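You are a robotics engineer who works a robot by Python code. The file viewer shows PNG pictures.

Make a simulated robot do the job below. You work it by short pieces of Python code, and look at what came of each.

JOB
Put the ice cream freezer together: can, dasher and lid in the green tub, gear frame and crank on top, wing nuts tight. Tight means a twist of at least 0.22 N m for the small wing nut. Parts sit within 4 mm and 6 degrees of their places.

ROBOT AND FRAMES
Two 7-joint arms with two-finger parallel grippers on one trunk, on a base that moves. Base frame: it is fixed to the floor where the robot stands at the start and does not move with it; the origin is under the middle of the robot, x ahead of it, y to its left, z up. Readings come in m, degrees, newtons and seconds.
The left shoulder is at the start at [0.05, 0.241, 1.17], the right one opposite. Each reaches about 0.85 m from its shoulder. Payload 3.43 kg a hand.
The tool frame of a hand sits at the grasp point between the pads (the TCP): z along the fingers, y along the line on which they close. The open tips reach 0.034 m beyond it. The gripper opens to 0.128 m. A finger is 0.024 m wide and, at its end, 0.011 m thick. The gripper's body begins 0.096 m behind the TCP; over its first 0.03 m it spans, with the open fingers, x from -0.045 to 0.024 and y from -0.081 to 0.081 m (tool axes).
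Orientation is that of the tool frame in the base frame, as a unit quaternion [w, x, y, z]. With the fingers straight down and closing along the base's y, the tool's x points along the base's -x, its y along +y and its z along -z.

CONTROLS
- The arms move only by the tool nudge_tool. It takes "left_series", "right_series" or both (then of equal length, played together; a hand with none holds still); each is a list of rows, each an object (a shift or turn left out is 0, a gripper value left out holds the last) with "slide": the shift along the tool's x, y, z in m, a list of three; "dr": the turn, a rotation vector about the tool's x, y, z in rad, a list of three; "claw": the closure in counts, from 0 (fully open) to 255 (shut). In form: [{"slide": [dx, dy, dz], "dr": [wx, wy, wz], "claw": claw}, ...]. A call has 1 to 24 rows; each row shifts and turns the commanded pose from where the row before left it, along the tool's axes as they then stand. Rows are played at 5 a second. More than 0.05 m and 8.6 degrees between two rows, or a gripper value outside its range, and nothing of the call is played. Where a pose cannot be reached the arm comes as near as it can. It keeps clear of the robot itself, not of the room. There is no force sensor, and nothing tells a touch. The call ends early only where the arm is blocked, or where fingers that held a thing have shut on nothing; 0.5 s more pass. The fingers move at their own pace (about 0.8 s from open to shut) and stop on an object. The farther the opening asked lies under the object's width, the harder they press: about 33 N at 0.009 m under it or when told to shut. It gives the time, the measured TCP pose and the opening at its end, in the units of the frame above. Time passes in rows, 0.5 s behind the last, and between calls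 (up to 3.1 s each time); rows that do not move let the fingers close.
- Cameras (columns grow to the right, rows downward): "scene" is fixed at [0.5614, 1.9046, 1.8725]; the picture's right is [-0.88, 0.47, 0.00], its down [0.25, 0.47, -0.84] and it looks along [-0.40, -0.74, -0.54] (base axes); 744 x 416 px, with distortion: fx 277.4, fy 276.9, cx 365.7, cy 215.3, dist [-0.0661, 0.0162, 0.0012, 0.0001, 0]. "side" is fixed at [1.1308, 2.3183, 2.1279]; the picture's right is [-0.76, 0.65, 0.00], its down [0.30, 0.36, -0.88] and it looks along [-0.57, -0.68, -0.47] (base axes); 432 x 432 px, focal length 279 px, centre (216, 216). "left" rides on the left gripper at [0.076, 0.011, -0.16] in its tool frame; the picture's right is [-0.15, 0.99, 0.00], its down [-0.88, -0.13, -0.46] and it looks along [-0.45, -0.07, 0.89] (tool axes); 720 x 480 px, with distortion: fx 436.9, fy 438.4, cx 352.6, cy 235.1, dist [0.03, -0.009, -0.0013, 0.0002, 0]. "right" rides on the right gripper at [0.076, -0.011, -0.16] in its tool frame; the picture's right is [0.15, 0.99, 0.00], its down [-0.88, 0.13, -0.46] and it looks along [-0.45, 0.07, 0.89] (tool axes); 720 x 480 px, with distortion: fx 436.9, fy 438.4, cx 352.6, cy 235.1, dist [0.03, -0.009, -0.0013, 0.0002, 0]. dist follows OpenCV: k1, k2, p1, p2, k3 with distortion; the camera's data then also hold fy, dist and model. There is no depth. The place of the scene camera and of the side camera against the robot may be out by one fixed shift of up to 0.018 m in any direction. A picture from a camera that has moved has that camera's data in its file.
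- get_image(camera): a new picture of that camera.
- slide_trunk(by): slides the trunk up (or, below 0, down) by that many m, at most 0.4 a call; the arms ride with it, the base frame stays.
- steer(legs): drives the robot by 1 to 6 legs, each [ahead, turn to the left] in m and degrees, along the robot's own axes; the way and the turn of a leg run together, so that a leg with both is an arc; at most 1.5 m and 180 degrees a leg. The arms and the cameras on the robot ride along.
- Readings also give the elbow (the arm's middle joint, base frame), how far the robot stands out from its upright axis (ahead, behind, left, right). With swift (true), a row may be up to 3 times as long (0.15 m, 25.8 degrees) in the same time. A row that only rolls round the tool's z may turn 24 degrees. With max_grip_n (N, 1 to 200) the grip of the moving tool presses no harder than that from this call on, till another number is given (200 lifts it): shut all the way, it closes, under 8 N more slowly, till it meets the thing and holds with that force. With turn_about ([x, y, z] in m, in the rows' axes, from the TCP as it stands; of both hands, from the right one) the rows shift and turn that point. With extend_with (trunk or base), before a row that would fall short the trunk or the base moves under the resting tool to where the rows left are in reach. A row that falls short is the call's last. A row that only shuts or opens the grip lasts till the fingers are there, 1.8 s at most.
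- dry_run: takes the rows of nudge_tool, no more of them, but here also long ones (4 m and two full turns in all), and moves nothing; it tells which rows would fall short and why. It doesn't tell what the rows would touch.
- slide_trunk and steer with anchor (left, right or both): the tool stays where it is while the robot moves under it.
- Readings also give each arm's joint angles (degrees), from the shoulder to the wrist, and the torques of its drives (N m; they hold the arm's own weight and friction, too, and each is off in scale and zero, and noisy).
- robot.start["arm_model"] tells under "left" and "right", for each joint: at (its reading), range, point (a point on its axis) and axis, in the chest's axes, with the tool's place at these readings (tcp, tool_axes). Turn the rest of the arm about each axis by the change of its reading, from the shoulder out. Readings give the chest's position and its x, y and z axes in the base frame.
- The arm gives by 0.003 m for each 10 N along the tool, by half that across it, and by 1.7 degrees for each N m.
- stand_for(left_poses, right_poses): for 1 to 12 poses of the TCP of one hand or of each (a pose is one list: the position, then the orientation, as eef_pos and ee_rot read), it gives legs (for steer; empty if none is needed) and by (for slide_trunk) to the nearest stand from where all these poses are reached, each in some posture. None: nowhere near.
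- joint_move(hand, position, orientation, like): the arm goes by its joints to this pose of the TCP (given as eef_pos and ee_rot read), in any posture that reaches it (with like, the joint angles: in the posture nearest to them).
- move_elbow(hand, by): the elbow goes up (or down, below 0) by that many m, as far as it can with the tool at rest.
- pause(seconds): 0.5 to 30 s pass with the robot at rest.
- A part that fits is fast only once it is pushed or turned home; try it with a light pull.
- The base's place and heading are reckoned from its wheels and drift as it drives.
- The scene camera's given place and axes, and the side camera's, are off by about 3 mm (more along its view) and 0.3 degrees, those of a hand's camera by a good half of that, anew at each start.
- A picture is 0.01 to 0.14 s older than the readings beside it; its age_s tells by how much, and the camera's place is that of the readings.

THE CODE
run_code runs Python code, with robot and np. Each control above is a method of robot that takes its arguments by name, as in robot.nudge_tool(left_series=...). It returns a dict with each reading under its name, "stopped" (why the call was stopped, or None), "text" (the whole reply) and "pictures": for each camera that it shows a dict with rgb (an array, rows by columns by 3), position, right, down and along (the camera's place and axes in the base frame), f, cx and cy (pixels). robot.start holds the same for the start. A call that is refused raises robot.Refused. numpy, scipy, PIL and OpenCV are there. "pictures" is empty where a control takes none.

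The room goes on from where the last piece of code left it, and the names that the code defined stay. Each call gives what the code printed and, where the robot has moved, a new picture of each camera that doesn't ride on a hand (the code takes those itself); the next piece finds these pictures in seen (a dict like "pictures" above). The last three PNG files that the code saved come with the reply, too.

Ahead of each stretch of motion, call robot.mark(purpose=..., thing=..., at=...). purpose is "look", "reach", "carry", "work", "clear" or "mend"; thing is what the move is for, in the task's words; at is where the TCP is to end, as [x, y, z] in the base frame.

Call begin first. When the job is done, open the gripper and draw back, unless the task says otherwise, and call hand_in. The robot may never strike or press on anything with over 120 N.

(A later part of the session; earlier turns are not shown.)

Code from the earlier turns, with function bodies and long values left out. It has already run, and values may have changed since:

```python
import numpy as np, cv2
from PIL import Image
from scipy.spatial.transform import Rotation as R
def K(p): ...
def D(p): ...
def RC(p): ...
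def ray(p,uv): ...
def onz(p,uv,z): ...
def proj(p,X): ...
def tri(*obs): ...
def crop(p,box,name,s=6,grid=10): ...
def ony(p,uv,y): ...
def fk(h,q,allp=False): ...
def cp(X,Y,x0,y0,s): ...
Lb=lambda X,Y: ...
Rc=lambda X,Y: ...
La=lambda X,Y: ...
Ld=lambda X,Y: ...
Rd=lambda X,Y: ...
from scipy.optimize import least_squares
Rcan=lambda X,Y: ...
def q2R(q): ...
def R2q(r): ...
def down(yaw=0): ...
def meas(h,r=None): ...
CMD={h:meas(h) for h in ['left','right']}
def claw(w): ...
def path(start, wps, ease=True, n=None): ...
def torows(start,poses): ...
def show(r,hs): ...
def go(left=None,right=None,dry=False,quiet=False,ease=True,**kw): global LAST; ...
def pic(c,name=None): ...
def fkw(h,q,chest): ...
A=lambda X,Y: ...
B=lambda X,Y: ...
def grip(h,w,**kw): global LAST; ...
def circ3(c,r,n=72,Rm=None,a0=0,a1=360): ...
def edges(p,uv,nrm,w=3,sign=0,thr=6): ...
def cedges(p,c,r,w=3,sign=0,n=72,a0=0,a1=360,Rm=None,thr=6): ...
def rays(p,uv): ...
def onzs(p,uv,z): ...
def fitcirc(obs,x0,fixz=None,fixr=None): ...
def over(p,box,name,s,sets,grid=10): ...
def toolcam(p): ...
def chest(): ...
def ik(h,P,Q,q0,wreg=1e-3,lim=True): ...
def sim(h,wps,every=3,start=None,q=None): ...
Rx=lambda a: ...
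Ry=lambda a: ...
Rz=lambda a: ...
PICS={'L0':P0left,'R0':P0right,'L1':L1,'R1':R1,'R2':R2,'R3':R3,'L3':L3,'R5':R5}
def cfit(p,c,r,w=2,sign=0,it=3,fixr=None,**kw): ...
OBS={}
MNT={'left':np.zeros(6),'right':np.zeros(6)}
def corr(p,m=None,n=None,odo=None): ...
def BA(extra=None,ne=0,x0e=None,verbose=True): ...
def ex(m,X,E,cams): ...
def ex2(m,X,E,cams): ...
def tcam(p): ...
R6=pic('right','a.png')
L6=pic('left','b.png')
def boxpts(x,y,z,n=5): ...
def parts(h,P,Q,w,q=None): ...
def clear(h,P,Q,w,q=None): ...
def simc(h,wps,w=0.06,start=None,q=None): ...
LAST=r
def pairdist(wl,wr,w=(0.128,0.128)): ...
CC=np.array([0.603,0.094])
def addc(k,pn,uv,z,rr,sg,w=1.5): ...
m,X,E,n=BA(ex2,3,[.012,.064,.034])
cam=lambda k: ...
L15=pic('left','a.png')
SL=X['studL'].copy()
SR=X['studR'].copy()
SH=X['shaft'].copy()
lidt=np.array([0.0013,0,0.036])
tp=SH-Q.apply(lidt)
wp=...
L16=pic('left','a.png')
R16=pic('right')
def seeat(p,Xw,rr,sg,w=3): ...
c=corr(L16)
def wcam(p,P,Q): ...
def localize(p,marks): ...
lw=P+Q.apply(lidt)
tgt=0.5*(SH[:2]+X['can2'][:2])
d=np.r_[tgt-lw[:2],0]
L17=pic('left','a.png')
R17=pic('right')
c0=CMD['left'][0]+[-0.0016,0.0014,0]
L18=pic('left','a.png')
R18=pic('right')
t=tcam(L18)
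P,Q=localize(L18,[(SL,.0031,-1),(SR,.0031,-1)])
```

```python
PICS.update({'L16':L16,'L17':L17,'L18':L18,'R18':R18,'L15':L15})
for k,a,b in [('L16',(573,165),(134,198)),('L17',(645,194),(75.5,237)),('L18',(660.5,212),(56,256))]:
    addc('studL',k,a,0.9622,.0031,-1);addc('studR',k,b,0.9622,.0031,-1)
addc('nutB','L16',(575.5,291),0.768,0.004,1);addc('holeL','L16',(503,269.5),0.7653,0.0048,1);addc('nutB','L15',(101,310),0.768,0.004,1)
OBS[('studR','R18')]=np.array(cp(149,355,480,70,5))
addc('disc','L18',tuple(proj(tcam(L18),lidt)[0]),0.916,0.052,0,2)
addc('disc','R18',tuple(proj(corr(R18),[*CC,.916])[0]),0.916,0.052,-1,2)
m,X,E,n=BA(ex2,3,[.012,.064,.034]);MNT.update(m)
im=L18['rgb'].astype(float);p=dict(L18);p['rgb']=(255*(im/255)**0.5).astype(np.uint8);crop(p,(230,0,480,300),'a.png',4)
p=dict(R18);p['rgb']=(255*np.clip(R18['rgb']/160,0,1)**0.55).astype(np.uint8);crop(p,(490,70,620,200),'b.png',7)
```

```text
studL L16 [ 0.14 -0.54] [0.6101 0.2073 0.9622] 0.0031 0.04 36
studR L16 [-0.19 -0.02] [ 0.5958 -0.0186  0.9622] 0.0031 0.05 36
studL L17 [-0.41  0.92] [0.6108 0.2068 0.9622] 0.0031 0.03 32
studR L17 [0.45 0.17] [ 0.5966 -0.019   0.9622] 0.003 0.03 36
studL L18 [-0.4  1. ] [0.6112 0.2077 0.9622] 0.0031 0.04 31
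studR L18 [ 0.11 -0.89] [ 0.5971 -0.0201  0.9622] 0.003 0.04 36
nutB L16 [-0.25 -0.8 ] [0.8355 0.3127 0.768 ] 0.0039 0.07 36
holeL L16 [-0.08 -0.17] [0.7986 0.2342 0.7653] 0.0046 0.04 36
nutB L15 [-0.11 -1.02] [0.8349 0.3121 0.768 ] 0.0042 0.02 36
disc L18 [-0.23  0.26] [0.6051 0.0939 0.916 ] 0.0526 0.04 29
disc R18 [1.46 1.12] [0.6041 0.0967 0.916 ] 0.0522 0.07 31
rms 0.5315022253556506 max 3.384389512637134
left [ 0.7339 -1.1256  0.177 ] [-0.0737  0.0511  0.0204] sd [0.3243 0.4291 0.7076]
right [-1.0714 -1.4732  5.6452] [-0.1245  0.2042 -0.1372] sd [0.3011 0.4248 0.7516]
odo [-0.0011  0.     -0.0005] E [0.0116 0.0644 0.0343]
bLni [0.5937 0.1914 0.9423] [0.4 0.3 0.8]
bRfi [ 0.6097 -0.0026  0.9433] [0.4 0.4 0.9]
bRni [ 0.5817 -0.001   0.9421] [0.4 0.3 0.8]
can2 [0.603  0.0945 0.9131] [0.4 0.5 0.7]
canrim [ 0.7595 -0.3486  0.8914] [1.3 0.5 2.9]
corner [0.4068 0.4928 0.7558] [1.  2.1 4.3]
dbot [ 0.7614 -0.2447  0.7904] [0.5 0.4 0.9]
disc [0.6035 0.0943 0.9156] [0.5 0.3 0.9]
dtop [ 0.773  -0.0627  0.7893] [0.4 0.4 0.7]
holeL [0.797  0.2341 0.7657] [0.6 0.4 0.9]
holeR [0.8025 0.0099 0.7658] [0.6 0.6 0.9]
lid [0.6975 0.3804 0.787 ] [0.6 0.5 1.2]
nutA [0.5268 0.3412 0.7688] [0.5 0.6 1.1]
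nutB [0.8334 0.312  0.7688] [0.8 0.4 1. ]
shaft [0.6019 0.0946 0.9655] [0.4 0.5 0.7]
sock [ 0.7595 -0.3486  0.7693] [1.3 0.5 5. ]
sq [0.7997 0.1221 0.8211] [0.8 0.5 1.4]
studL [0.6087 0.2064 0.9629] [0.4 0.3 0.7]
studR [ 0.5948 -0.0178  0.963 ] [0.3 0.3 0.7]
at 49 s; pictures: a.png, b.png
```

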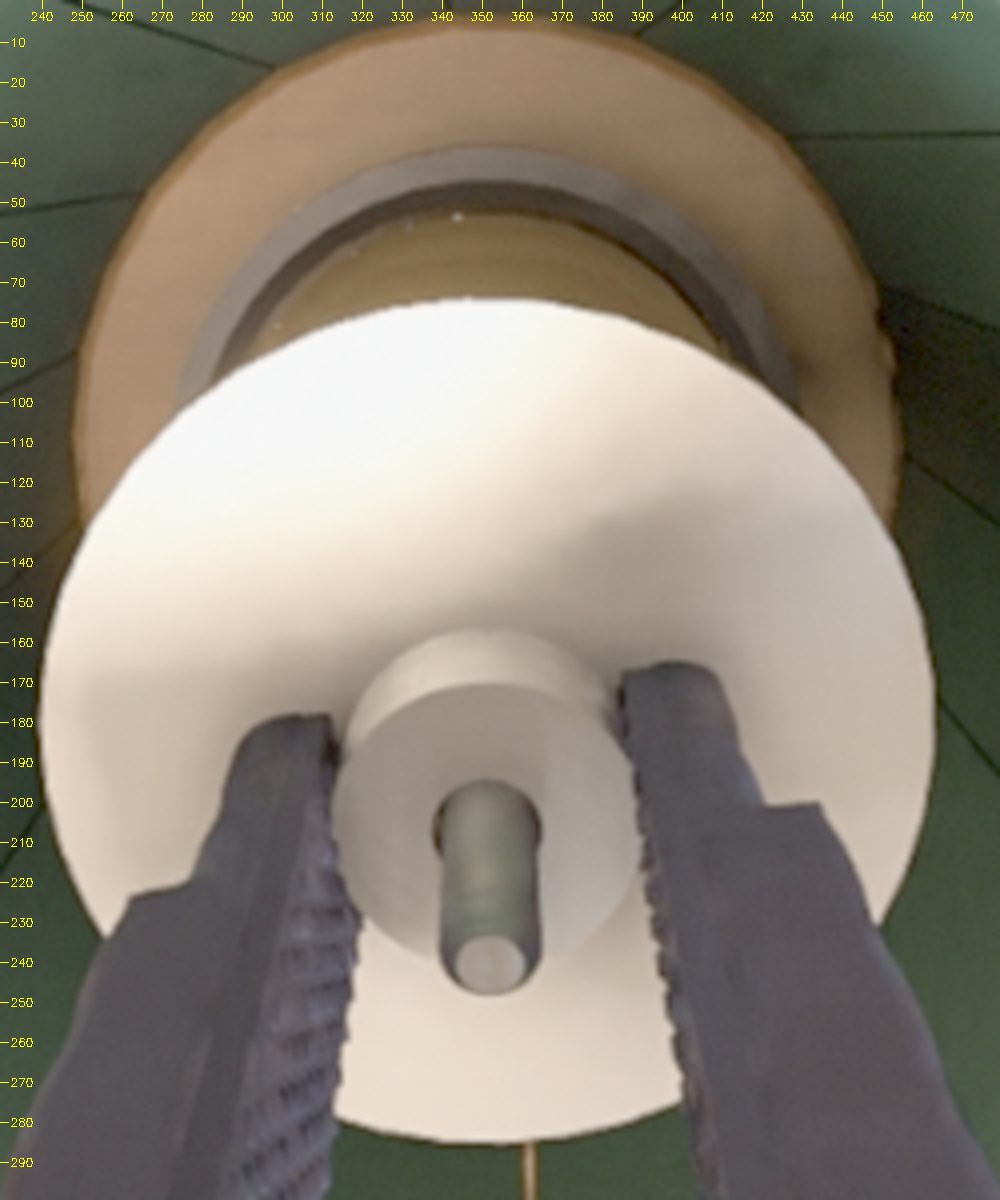

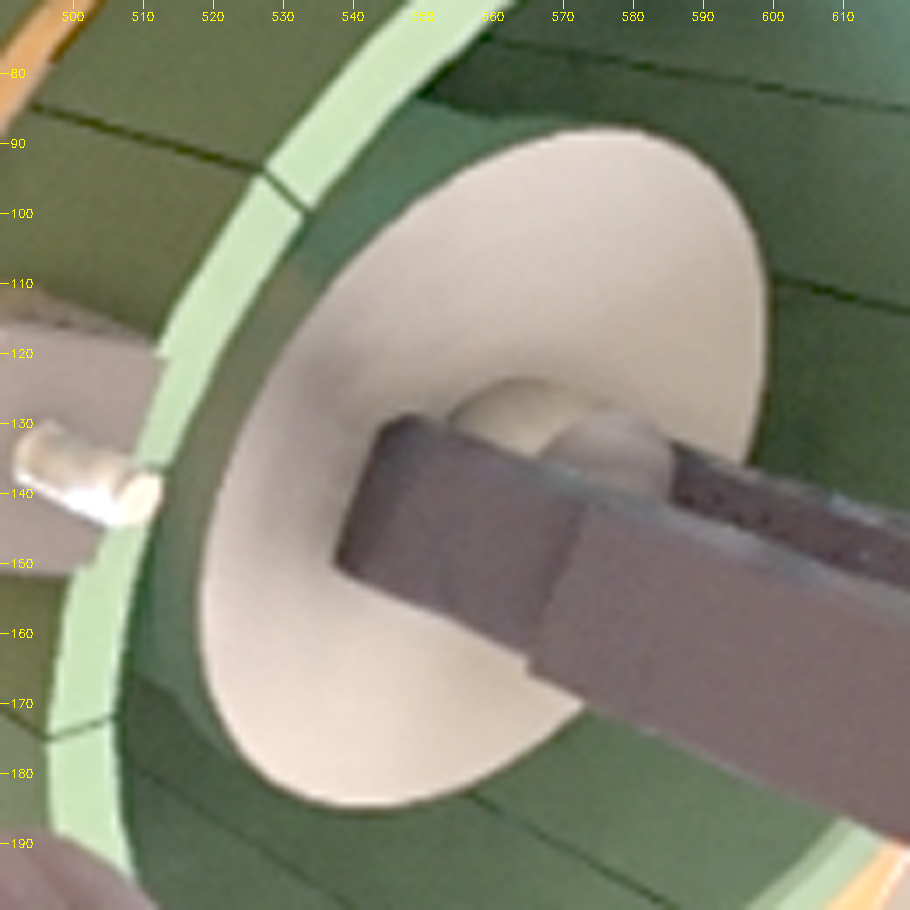

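```python
SL=X['studL'].copy();SR=X['studR'].copy()
robot.mark(purpose='work',thing='lid',at=[0.604,0.0944,0.956])
cpress=CMD['left'][0].copy()
go(left=[dict(p=cpress+[0,0,0.011],v=0.006)])
L19=pic('left')
def gam(p,g=0.5,mx=255):
    q=dict(p);q['rgb']=(255*np.clip(p['rgb']/mx,0,1)**g).astype(np.uint8);return q
a=crop(gam(L18),(270,0,430,270),'a.png',4);b=crop(gam(L19),(270,0,430,270),'a.png',4);Image.fromarray(np.hstack([a,b])).save('a.png')
```

```text
left pos [0.6031 0.0943 0.9575] err mm [-0.2 -0.4  0.5] rot err [-0.11  0.    0.11] w 0.0321
   q [112.2, 29.9, -110.3, 115.0, 104.2, -74.3, 80.2] tau [15.95, 0.1, 8.51, -2.03, 0.04, -0.11, 0.03] elbow [0.536, 0.3741, 1.2693]
   t 49.6 chest [0.2218, -0.0003, 1.17] stopped None
at 50 s; pictures: scene, side, a.png
```

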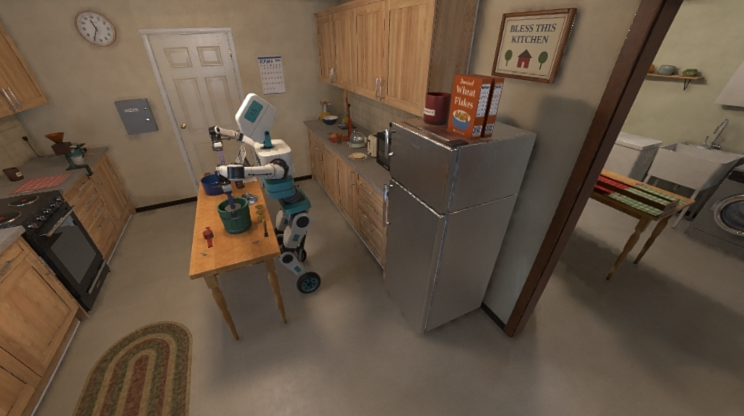

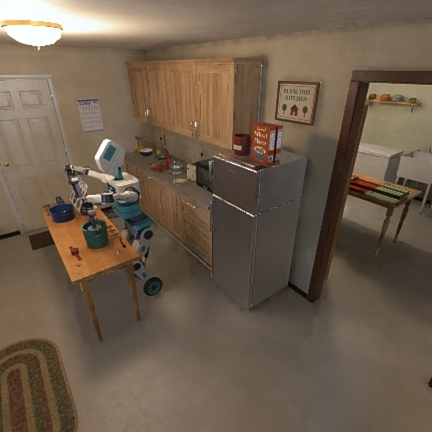

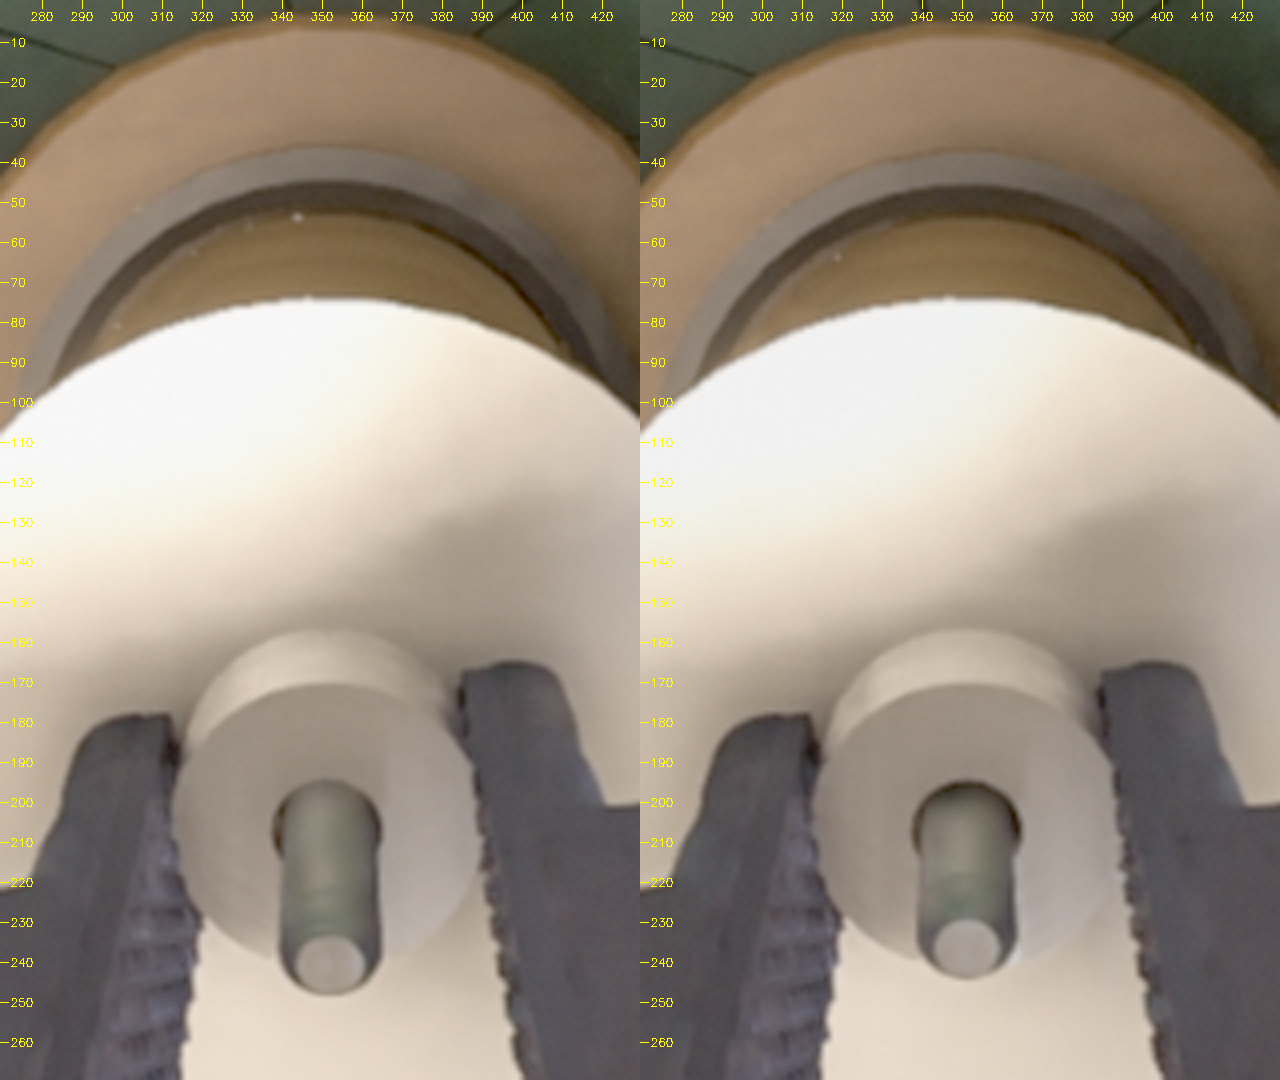

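```python
robot.mark(purpose='work',thing='lid',at=[0.604,0.0944,0.951])
go(left=[dict(p=cpress+[0,0,0.023],v=0.012,b=0),dict(n=1,b=0),dict(p=cpress+[0,0,-0.007],v=0.006)],ease=False)
L20=pic('left');R20=pic('right')
a=crop(gam(L18),(270,0,430,270),'a.png',4);b=crop(gam(L20),(270,0,430,270),'a.png',4);Image.fromarray(np.hstack([a,b])).save('a.png')
for p in (L17,L18,L19,L20):
    t=tcam(p);print(seeat(t,lidt,0.052,0),seeat(t,onz(t,{id(L17):(352.5,226.5),id(L19):(351,236.5)}.get(id(p),(352,240.5)),-0.014),0.0031,-1))
for p in (R18,R20):
    c=corr(p);print(seeat(c,X['disc'],0.052,-1),seeat(c,SR,0.0031,-1,1.5))
```

```text
left pos [0.6035 0.0958 0.9529] err mm [ 0.2  1.1 13.9] rot err [ 0.11 -0.11  0.34] w 0.0321
   q [111.0, 29.9, -110.3, 114.8, 103.1, -74.3, 80.5] tau [3.24, -1.58, -1.69, 0.39, -0.47, 1.01, -0.01] elbow [0.5353, 0.3747, 1.2622]
   t 51.2 chest [0.2201, -0.0005, 1.1704] stopped None
(array([ 0.0014, -0.0001,  0.036 ]), np.float64(0.052), 0.06, 29) (array([ 0.0081,  0.0015, -0.014 ]), np.float64(0.0027), 0.09, 36)
(array([ 0.0013, -0.0001,  0.036 ]), np.float64(0.052), 0.04, 29) (array([ 0.0021,  0.0003, -0.014 ]), np.float64(0.0029), 0.1, 31)
(array([ 0.0013, -0.0001,  0.036 ]), np.float64(0.052), 0.04, 29) (array([ 0.0038,  0.0002, -0.014 ]), np.float64(0.0028), 0.07, 30)
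(array([ 0.0014, -0.0001,  0.036 ]), np.float64(0.052), 0.04, 29) (array([ 0.001 , -0.0013, -0.014 ]), np.float64(0.003), 0.07, 29)
(array([0.6042, 0.097 , 0.9156]), np.float64(0.0522), 0.07, 31) (array([ 0.5957, -0.0151,  0.963 ]), np.float64(0.0031), 0.11, 31)
(array([0.6024, 0.0959, 0.9156]), np.float64(0.0521), 0.05, 31) (array([ 0.5949, -0.0172,  0.963 ]), np.float64(0.003), 0.09, 36)
at 51 s; pictures: scene, side, a.png
```

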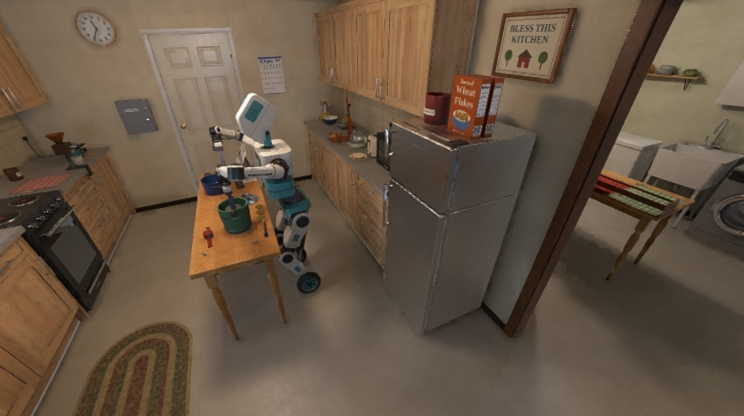

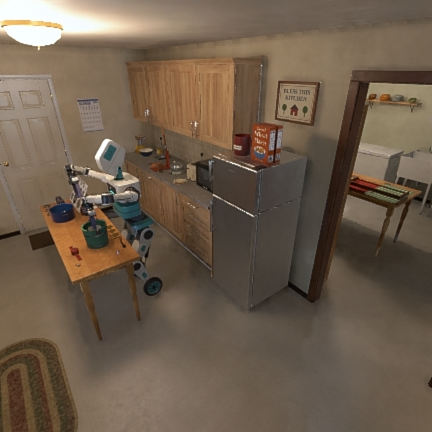

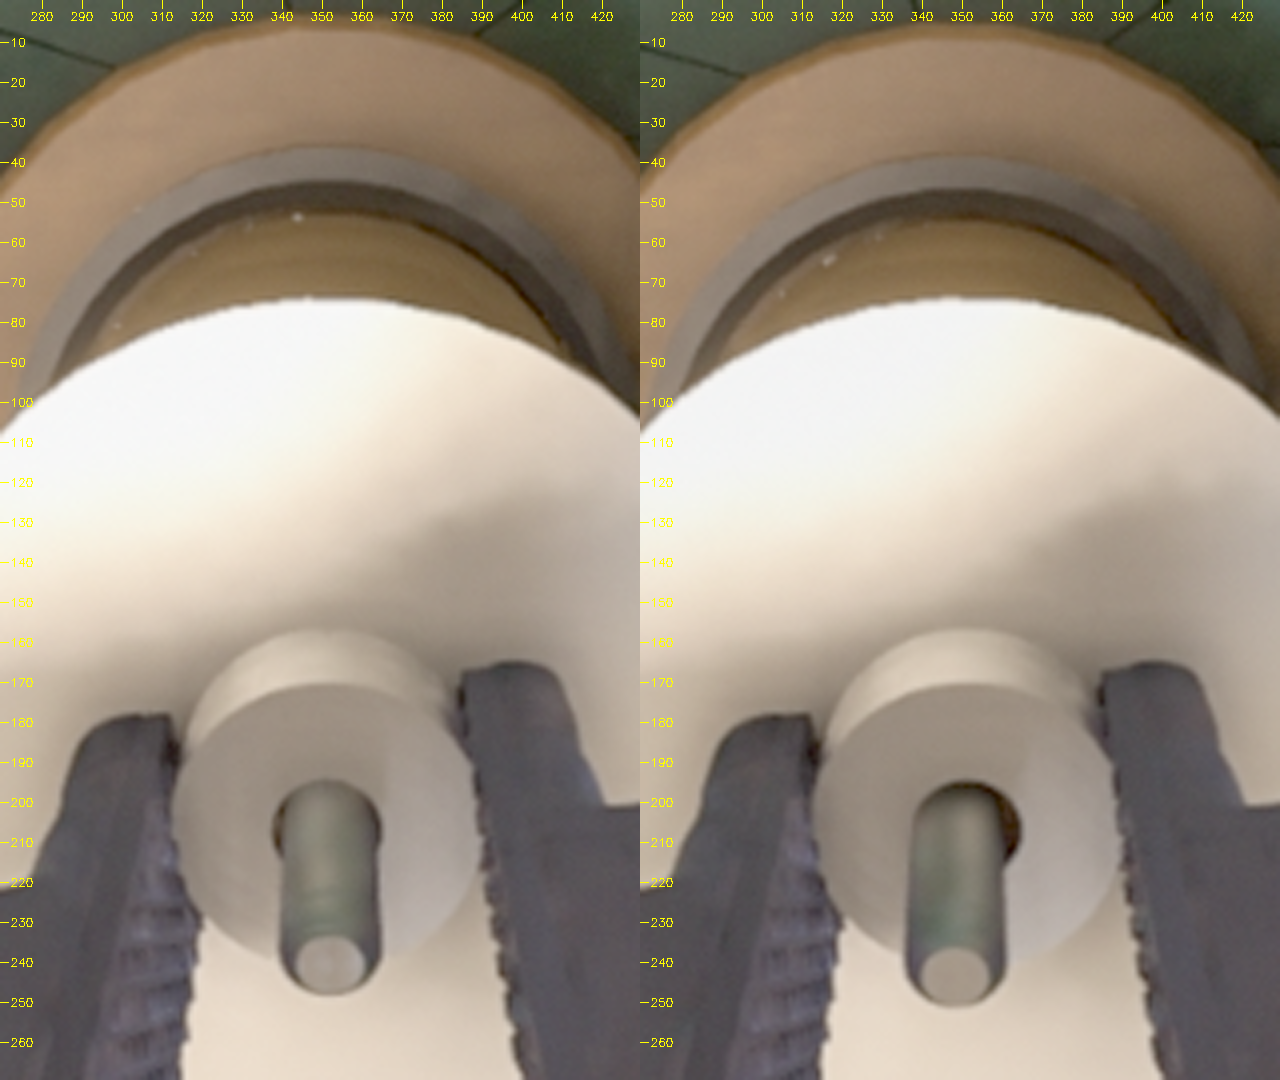

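```python
robot.mark(purpose='clear',thing='lid',at=[0.604,0.0944,1.03])
go(left=[dict(p=cpress+[0,0,0.005],w=0.085,n=2)],quiet=True)
print(LAST['left_gripper_width'])
FC=0.5*(X['holeL']+X['holeR']);d=X['holeL']-X['holeR'];fy=np.degrees(np.arctan2(d[1],d[0]))-90;print(FC,fy)
d=SL-SR;sy=np.degrees(np.arctan2(d[1],d[0]))-90;print(sy)
wp=[dict(p=[cpress[0],cpress[1],1.035],b=0.03),dict(p=[0.785,0.12,1.01],R=down(fy),b=0.05),dict(p=[FC[0],FC[1],0.885])]
simc('left',wp+[dict(p=[FC[0],FC[1],0.813])],0.085)
r=go(left=wp+[dict(p=[FC[0],FC[1],0.813])],dry=True)
L21=pic('left','a.png')
```

```text
0.0844
[0.7997 0.122  0.7657] 1.4111851141678642
-3.542860087004385
{'body': (0.076, 'tub', 11), 'cam': (0.017, 'tub', 12), 'fing': (-0.008, 'tub', 0), 'wrist': (0.063, 'tub', 12), 'fore': (0.097, 'tub', 12)} 
  q end [  88.   14. -113.   58.  101.  -69.   44.] min [  88.   14. -113.   58.  101.  -86.   44.] max [ 118.   31. -104.  115.  113.  -69.   80.]
13 rows: every row is in reach
at 52 s; pictures: scene, side, a.png
```

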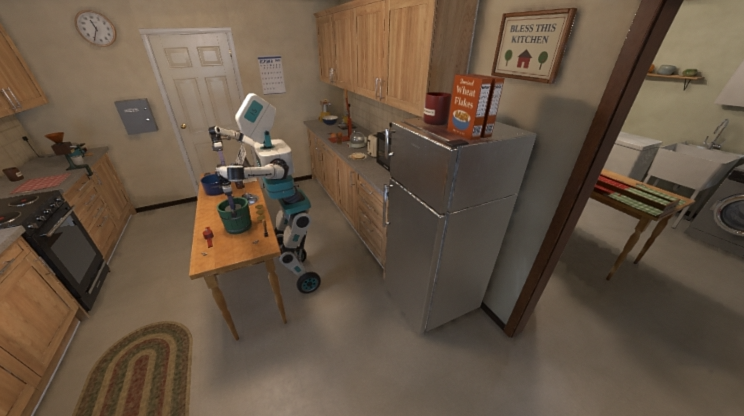

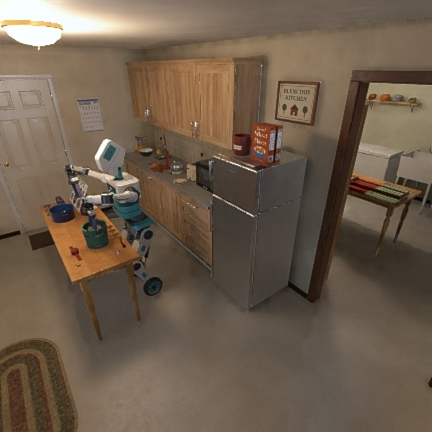

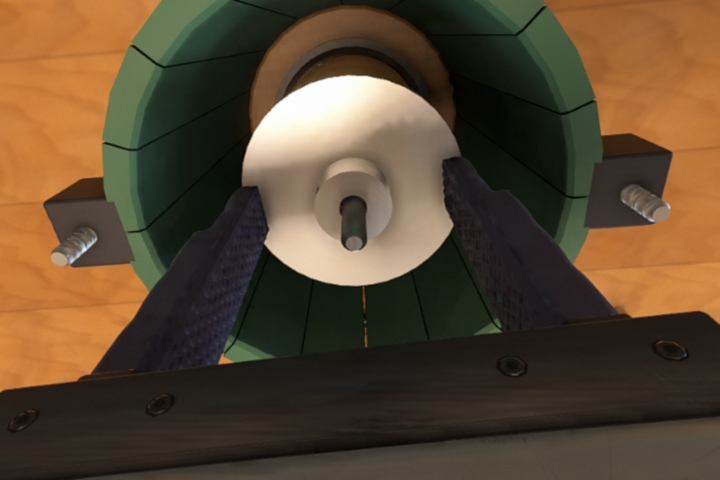

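```python
robot.mark(purpose='reach',thing='gear frame',at=[float(FC[0]),float(FC[1]),0.815])
go(left=wp)
L22=pic('left','a.png');R22=pic('right','b.png')
P,Q=R6['tcp'];bx=np.array([[x,y,z] for x in (.05,.105) for y in (-.039,.017) for z in (-.195,-.148)])
over(gam(corr(L6),0.6),(0,80,160,300),'c.png',4,[Q.apply(bx)+P,[R6['position']]])
```

```text
left pos [0.8019 0.1231 0.8871] err mm [2.2 1.1 2.1] rot err [ 0.12 -0.23  0.19] w 0.0845
   q [96.1, 16.6, -111.7, 62.9, 104.5, -75.1, 45.2] tau [22.24, 0.76, 7.42, -1.69, -0.12, 0.0, 0.08] elbow [0.5781, 0.3101, 1.197]
   t 54.9 chest [0.2226, 0.0003, 1.1693] stopped None
at 55 s; pictures: scene, side, a.png, b.png, c.png
```

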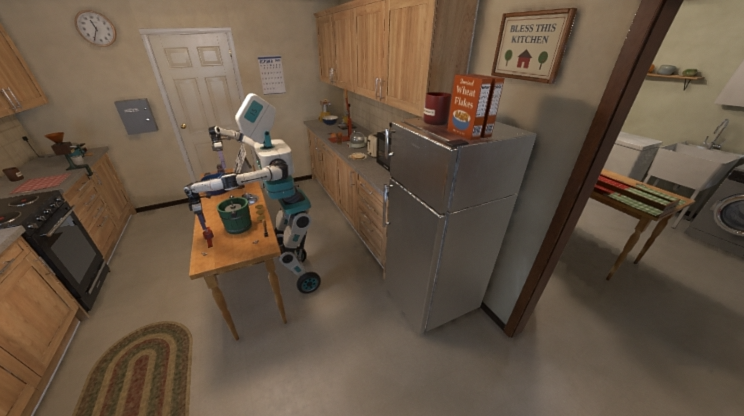

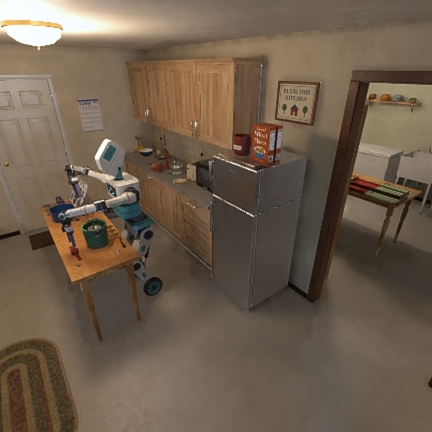

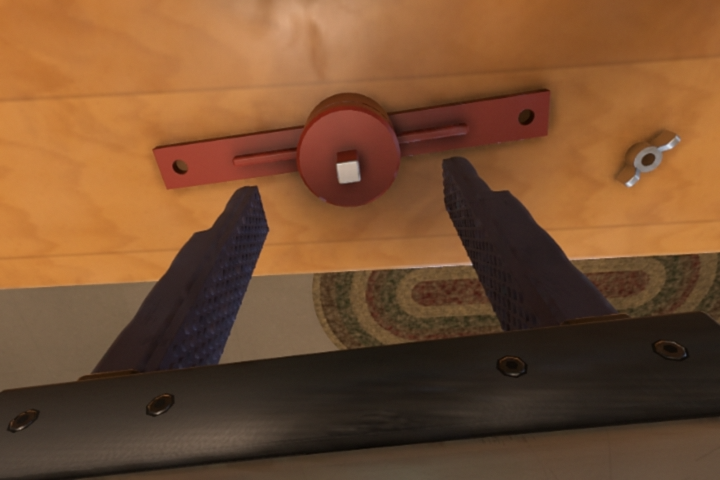

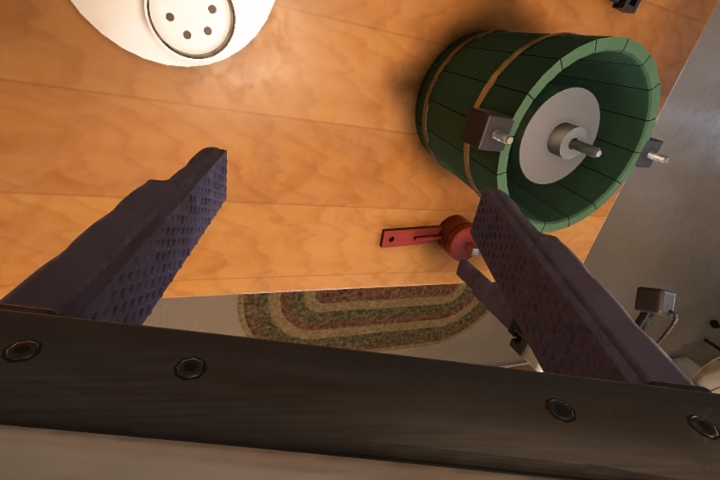

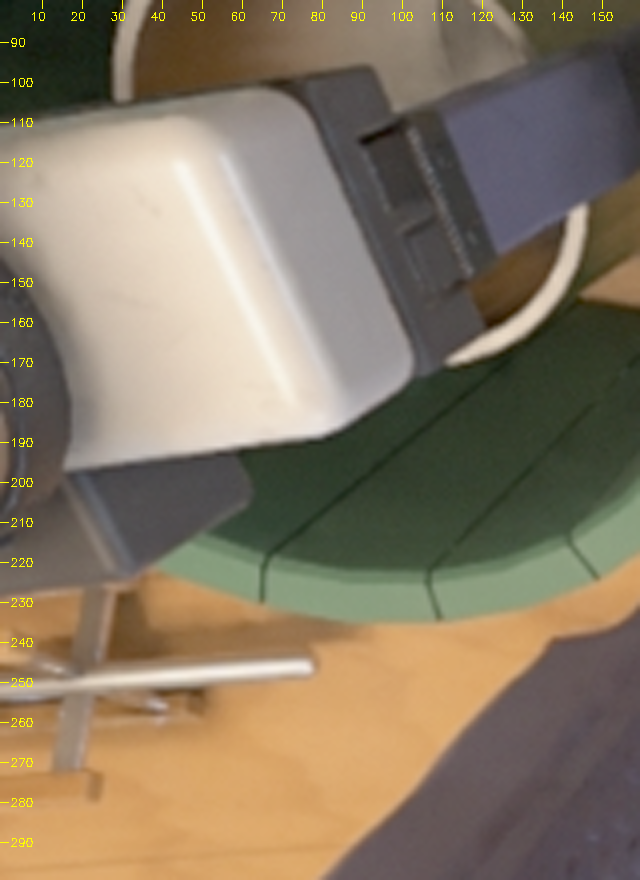

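```python
PICS.update({'L21':L21,'L22':L22,'R22':R22})
addc('studL','L21',(661,213),0.963,.0031,-1);addc('studR','L21',(58.5,259),0.963,.0031,-1)
addc('shaft2','L21',(353.5,243.5),0.9655,.0031,-1)
addc('holeL','L22',(526,117),0.7657,.0048,1);addc('holeR','L22',(180,166.5),0.7657,.0048,1);addc('nutB','L22',(647.5,159.5),0.7688,.004,1)
P,Q=L22['tcp'];bx=np.array([[x,y,z] for x in (.05,.105) for y in (-.017,.039) for z in (-.195,-.148)])
over(corr(R22),(600,250,720,370),'a.png',5,[Q.apply(bx)+P,[L22['position']]]);a=np.array(Image.open('a.png'))
b=crop(gam(R22,0.7),(370,190,490,290),'a.png',6);Image.fromarray(np.hstack([a,b])).save('a.png')
crop(gam(L22,0.7),(220,80,490,220),'b.png',5)
a=crop(L22,(605,120,695,200),'c.png',7);b=crop(R22,(540,110,620,190),'c.png',7);Image.fromarray(np.hstack([a,b])).save('c.png')
```

```text
studL L21 [0.25 0.56] [0.6097 0.2078 0.963 ] 0.0031 0.05 30
studR L21 [ 0.1 -0.2] [ 0.5956 -0.018   0.963 ] 0.003 0.04 36
shaft2 L21 [ 0.12 -0.61] [0.6039 0.0953 0.9655] 0.003 0.08 30
holeL L22 [-0.2  -0.24] [0.798  0.2348 0.7657] 0.0049 0.02 36
holeR L22 [-0.22  0.14] [0.8036 0.0092 0.7657] 0.005 0.04 36
nutB L22 [ 0.31 -0.25] [0.8346 0.3133 0.7688] 0.0042 0.02 36
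at 55 s; pictures: a.png, b.png, c.png
```

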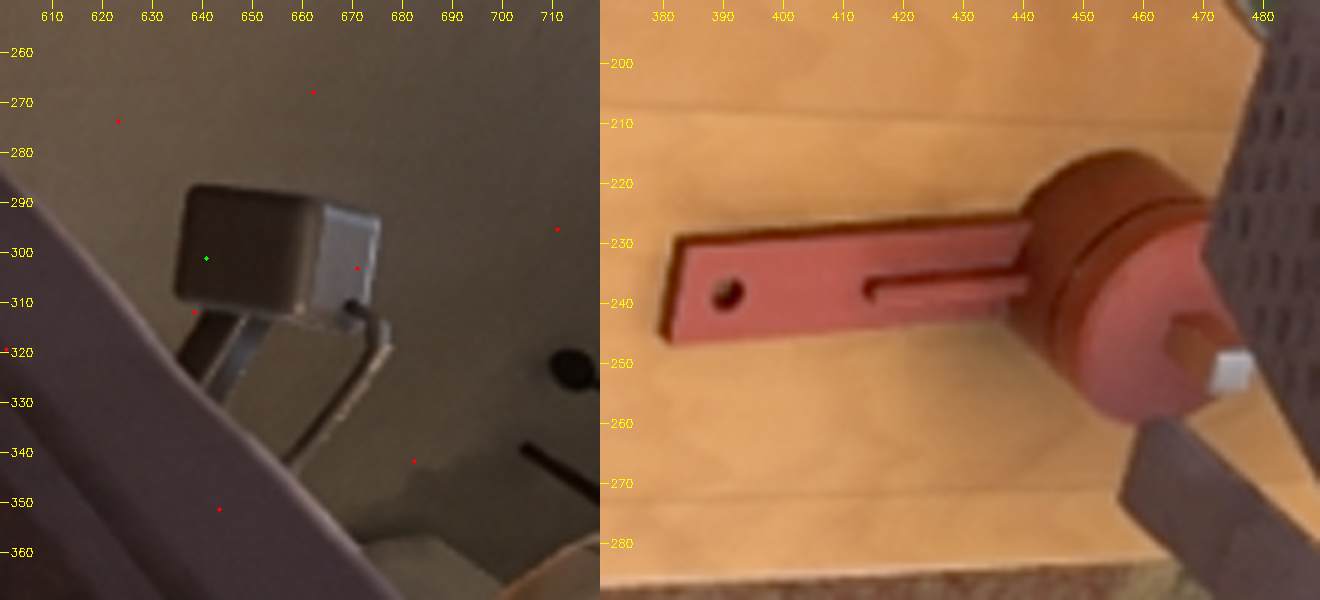

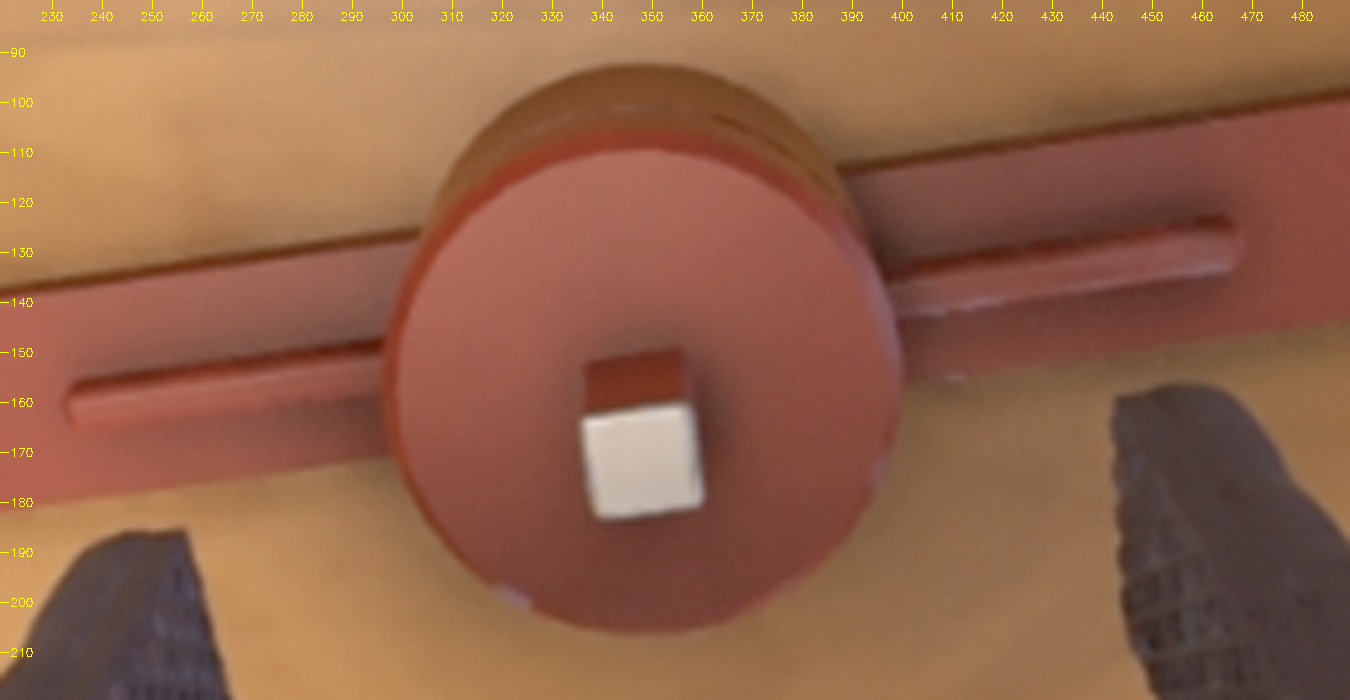

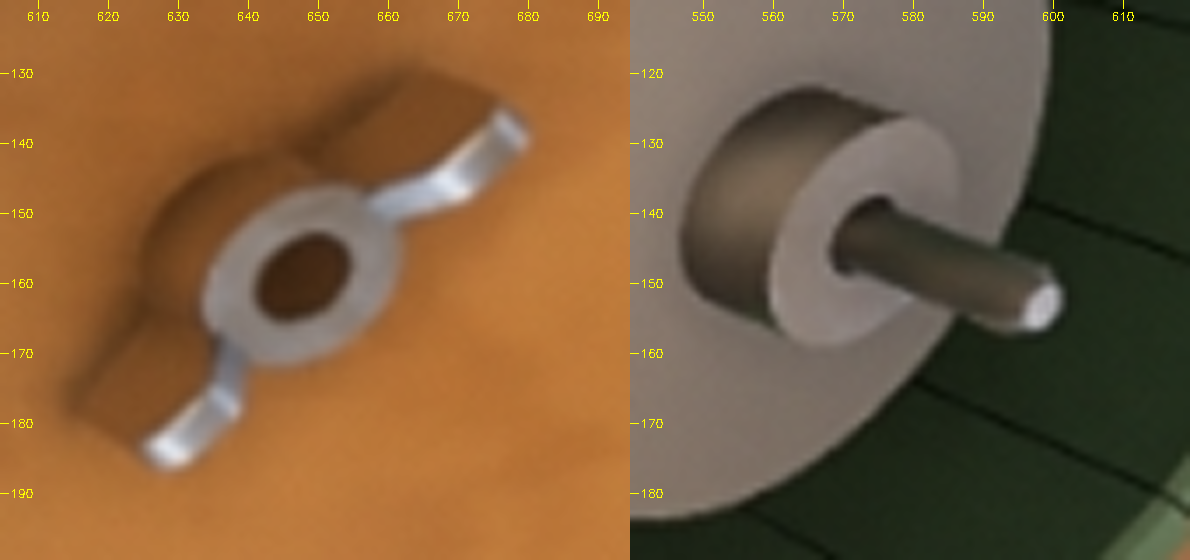

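```python
Fb=lambda X_,Y_:cp(X_,Y_,220,80,5);Fa=lambda X_,Y_:cp(X_-600,Y_,370,190,6)
OBS[('sq','L22')]=np.array(Fb(643,461));OBS[('sq','R22')]=np.array(Fa(1232,372))
OBS[('holeR','R22')]=np.array(Fa(728,294));OBS[('shaft2','R22')]=np.array(cp(1043-630,305,540,110,7))
addc('studR','R22',(509.5,140),0.963,.0031,-1)
OBS[('rib','L22')]=np.array(Fb(70,410));OBS[('rib','R22')]=np.array(Fa(876,298))
m,X,E,n=BA(ex2,3,[.012,.064,.034],verbose=False);MNT.update(m)
for k in ['rib','sq','holeL','holeR','studL','studR','shaft2','nutB']: print(k,X[k])
print(np.linalg.norm(X['holeL']-X['holeR']),np.linalg.norm(X['studL']-X['studR']))
c=cam('L22')
for z in (0.798,0.802,0.806): print(fitcirc([(c,[Fb(*a) for a in [(398,390),(640,150),(470,215),(810,215),(470,562)]])],[.8,.122,z,.03],fixz=z))
sq=np.array([onz(c,Fb(*a),X['sq'][2]) for a in [(580,417),(692,402),(706,506),(594,521)]]);print(sq,np.linalg.norm(np.roll(sq,-1,0)-sq,axis=1),np.degrees(np.arctan2(*(np.roll(sq,-1,0)-sq)[:,1::-1].T)))
```

```text
studR R22 [0.24 0.22] [ 0.5934 -0.0178  0.963 ] 0.0031 0.09 36
rib [0.8013 0.0476 0.7732]
sq [0.8001 0.122  0.8209]
holeL [0.7971 0.2341 0.7659]
holeR [0.8025 0.0096 0.766 ]
studL [0.6088 0.2065 0.9629]
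studR [ 0.5948 -0.0177  0.963 ]
shaft2 [0.6029 0.0949 0.9657]
nutB [0.8333 0.312  0.7692]
0.22453522673837709 0.2245904380344219
(array([0.801 , 0.1216, 0.798 , 0.0286]), 0.1, 5)
(array([0.7998, 0.1218, 0.802 , 0.0282]), 0.1, 5)
(array([0.7985, 0.122 , 0.806 , 0.0277]), 0.09, 5)
[[0.7946 0.1159 0.8209]
 [0.7943 0.1279 0.8209]
 [0.806  0.1281 0.8209]
 [0.8063 0.1158 0.8209]] [0.012  0.0117 0.0122 0.0117] [ 90.9993   0.9843 -88.8248 179.5996]
at 55 s; pictures: none, as the robot has not moved
```

```python
SL=X['studL'].copy();SR=X['studR'].copy()
robot.mark(purpose='reach',thing='gear frame',at=[0.7998,0.1219,0.812])
go(left=[dict(p=[0.7982,0.1217,0.812],v=0.025)])
grip('left',0.0)
L23=pic('left','a.png');t=tcam(L23);P,Q=L23['tcp']
for k in ('holeL','holeR'): print(seeat(t,Q.inv().apply(X[k]-P),0.0049,1,5))
```

```text
left pos [0.7986 0.1221 0.8131] err mm [0.4 0.4 1.1] rot err [ 0.12 -0.23  0.19] w 0.0845
   q [89.1, 14.5, -114.5, 59.5, 102.0, -68.4, 44.8] tau [21.7, 0.72, 6.99, -1.27, -0.12, 0.02, 0.05] elbow [0.5768, 0.2984, 1.1559]
   t 56.2 chest [0.2228, -0.0004, 1.1683] stopped None
left pos [0.7987 0.1221 0.813 ] err mm [0.5 0.4 1. ] rot err [ 0.   -0.34  0.19] w 0.0598
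   q [89.0, 14.6, -114.4, 59.6, 101.9, -68.3, 44.8] tau [21.64, 0.1, 6.94, -1.95, -0.01, -0.31, -0.03] elbow [0.5768, 0.2984, 1.1559]
   t 57.3 chest [0.2229, -0.0005, 1.1683] stopped None
(array([-0.002 ,  0.1114,  0.0471]), np.float64(0.0048), 0.07, 36)
(array([-0.0011, -0.1115,  0.047 ]), np.float64(0.0049), 0.04, 36)
at 57 s; pictures: scene, side, a.png
```

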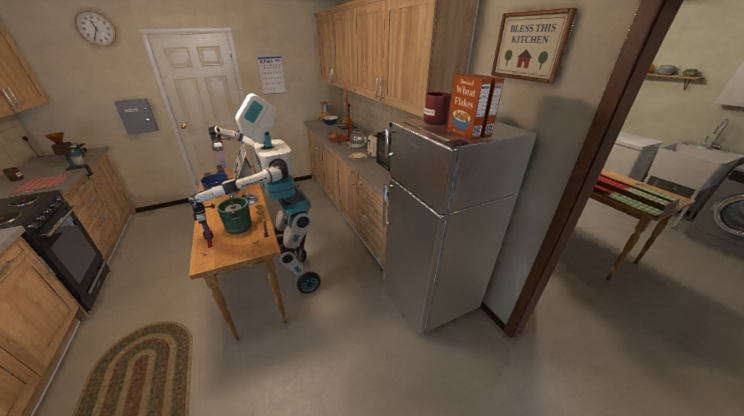

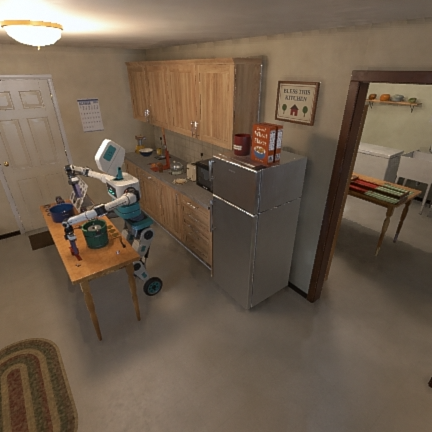

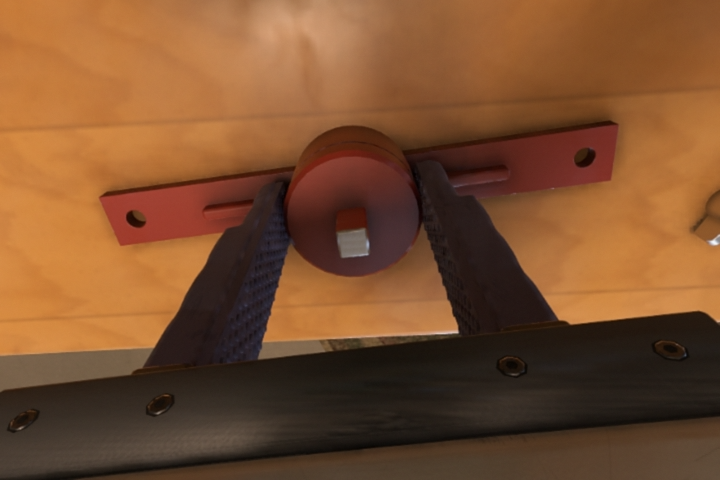

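```python
def holes(p):
    t=tcam(p);a=seeat(t,np.array([-0.002,0.1114,0.047]),0.0049,1,4)[0];b=seeat(t,np.array([-0.0011,-0.1115,0.047]),0.0049,1,4)[0]
    s=0.22455/np.linalg.norm(a-b);o=t['position'];return o+(a-o)*s,o+(b-o)*s
hl,hr=holes(L23);print(hl,hr)
ang=lambda v:np.degrees(np.arctan2(v[1],v[0]))
yw=ang(SL-SR)-ang(down(0).apply(hl-hr))-0.25;Q=down(yw);tp=0.5*(SL+SR)-Q.apply(0.5*(hl+hr));print(yw,tp)
wp=[dict(p=[0.795,0.121,1.03],b=0.06),dict(p=[tp[0]+0.02,tp[1]+.002,1.045],R=Q,b=0.02),dict(p=[tp[0]-0.0005,tp[1],1.029],v=0.02)]
robot.mark(purpose='carry',thing='gear frame',at=[float(tp[0]),float(tp[1]),0.997])
go(left=wp)
L24=pic('left','a.png');R24=pic('right');crop(R24,(460,70,720,230),'b.png',5)
print(holes(L24))
```

```text
[-0.0026  0.1121  0.0486] [-0.0017 -0.1125  0.0486]
-3.5827621257114686 [0.5997 0.0947 1.0115]
left pos [0.5992 0.0958 1.0298] err mm [-0.   1.1  0.8] rot err [-0.11  0.12  0.15] w 0.0598
   q [118.7, 31.1, -104.0, 113.2, 113.2, -82.2, 74.2] tau [17.59, 0.17, 11.39, -4.36, 0.07, -0.05, -0.03] elbow [0.5174, 0.3856, 1.2996]
   t 60.3 chest [0.2218, -0.0001, 1.1713] stopped None
(array([-0.0026,  0.1121,  0.0486]), array([-0.0016, -0.1124,  0.0486]))
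at 60 s; pictures: scene, side, a.png, b.png
```

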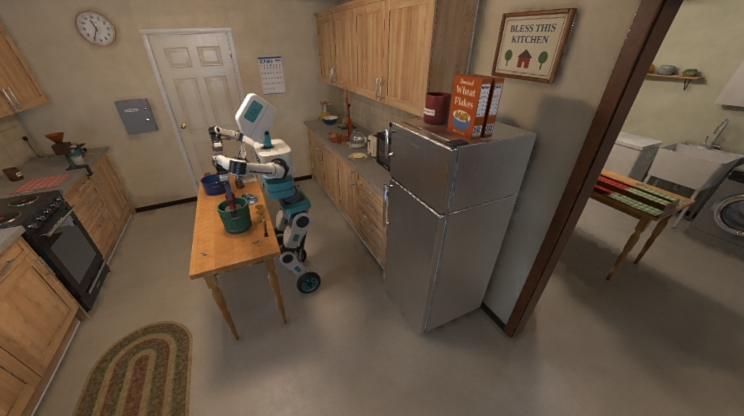

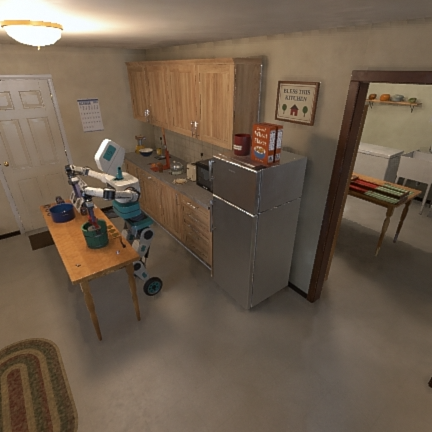

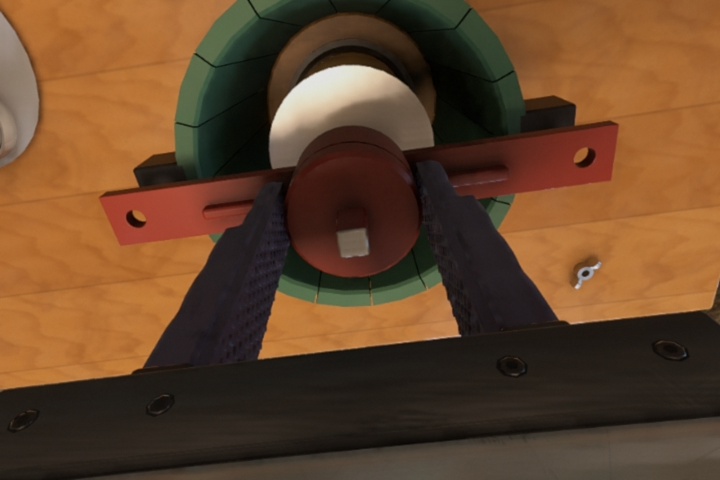

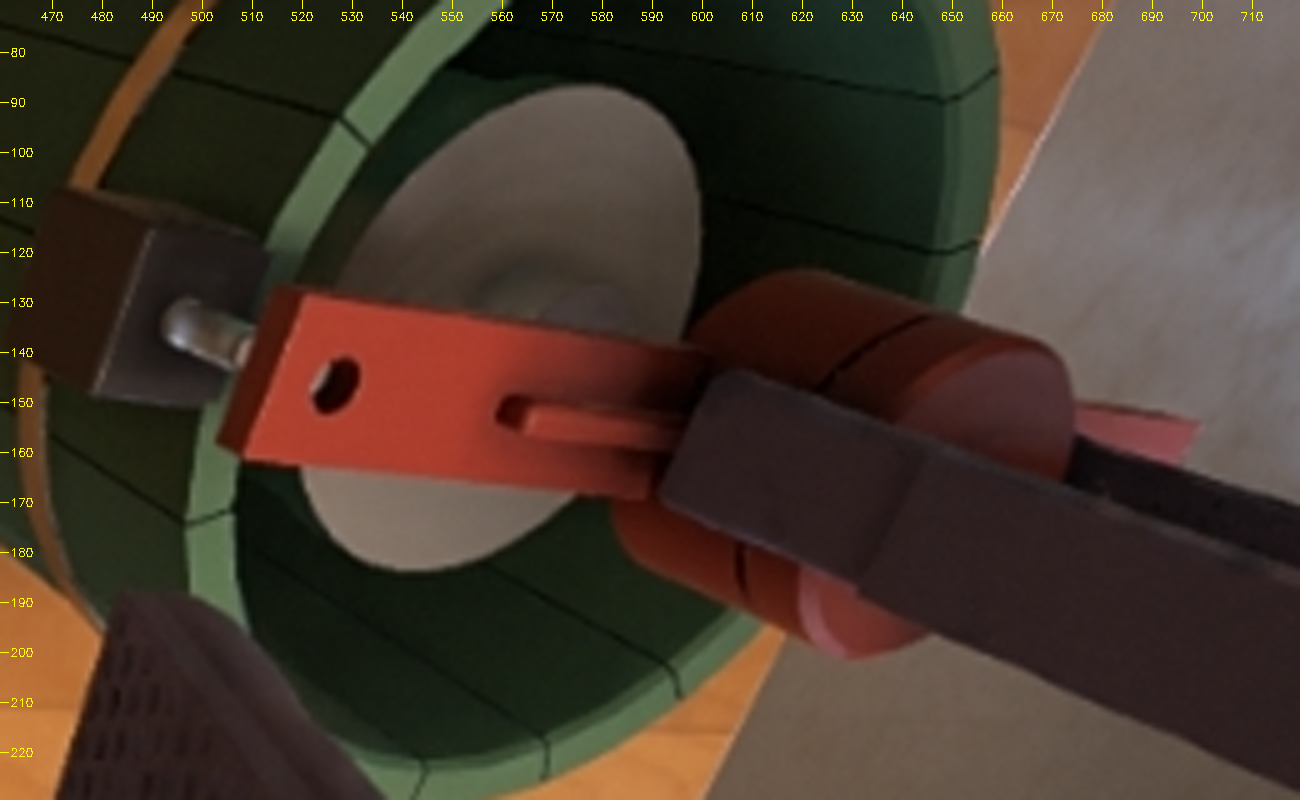

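```python
def ortho(p,c,half,res=0.0002):
    g=np.arange(-half,half+res/2,res);xx,yy=np.meshgrid(g,g,indexing='ij')
    uv=proj(p,np.c_[xx.ravel()+c[0],yy.ravel()+c[1],np.full(xx.size,c[2])]).reshape(len(g),len(g),2).astype(np.float32)
    ok=uv.min()>0 and uv[...,0].max()<719 and uv[...,1].max()<479
    return cv2.remap(p['rgb'],uv[...,0],uv[...,1],cv2.INTER_CUBIC),ok
TCN=0.5*(SL+SR);a0=ang(SL-SR)
RIM=[np.array([TCN[0]+0.0935*np.cos(np.radians(a0+22.5*k)),TCN[1]+0.0935*np.sin(np.radians(a0+22.5*k)),0.942]) for k in range(16)]
def feat(im):
    g=np.log(im[...,1].astype(np.float32)+8);return cv2.GaussianBlur(g,(0,0),2)-cv2.GaussianBlur(g,(0,0),10)
def rimloc(p,refs=('L16','L17','L21'),extra=[],thr=0.85):
    P,Q=p['tcp'];c=wcam(p,P,Q);ob=[]
    for rn in refs:
        rc=cam(rn)
        for k,Xw in enumerate(RIM):
            a,ok=ortho(rc,Xw,0.010);b,ok2=ortho(c,Xw,0.010)
            if not(ok and ok2): continue
            if min(np.mean(im[40:60,40:60,1].astype(float)-im[40:60,40:60,0]) for im in (a,b))<3: continue
            s=cv2.matchTemplate(feat(b),feat(a)[18:-18,18:-18],cv2.TM_CCOEFF_NORMED);i,j=np.unravel_index(s.argmax(),s.shape)
            if s.max()>thr and 0<i<36 and 0<j<36: ob.append((Xw,proj(c,Xw+[(i-18)*.0002,(j-18)*.0002,0])[0]))
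    for Xw,rr,sg in extra:
        s=seeat(c,Xw,rr,sg);ob+= [(Xw,proj(c,s[0])[0])]*2
    def f(x):
        c=wcam(p,P+x[:3],R.from_rotvec(x[3:])*Q)
        return np.r_[np.concatenate([(proj(c,Xw)[0]-u)/0.6 for Xw,u in ob]),x[:3]/0.001,x[3:]/0.0015]
    s=least_squares(f,np.zeros(6),x_scale=1e-3,loss='soft_l1');print('  n',len(ob),'rms px',round(0.6*np.sqrt(np.mean(s.fun[:-6]**2)),2),'shift',np.round(s.x[:3]*1000,1),np.round(np.degrees(s.x[3:]),2))
    return P+s.x[:3],R.from_rotvec(s.x[3:])*Q
P,Q=rimloc(L24,extra=[(X['nutB'],.004,1)])
a,b=P+Q.apply(hl),P+Q.apply(hr);print((a-SL)*1000,(b-SR)*1000,ang(a-b)-ang(SL-SR))
c=corr(R24);print(proj(c,b),proj(c,SR),proj(cam('R22'),b),proj(cam('R22'),SR))
```

```text
n 11 rms px 0.18 shift [0.5 0.2 1. ] [ 0.02  0.01 -0.01]
[ 0.1234  1.1371 19.1155] [-0.3027  1.2049 19.4272] -0.1095946038852702
[[526.278  146.9863]] [[509.6332 140.3053]] [[526.1597 147.0733]] [[509.5857 140.3598]]
at 60 s; pictures: none, as the robot has not moved
```

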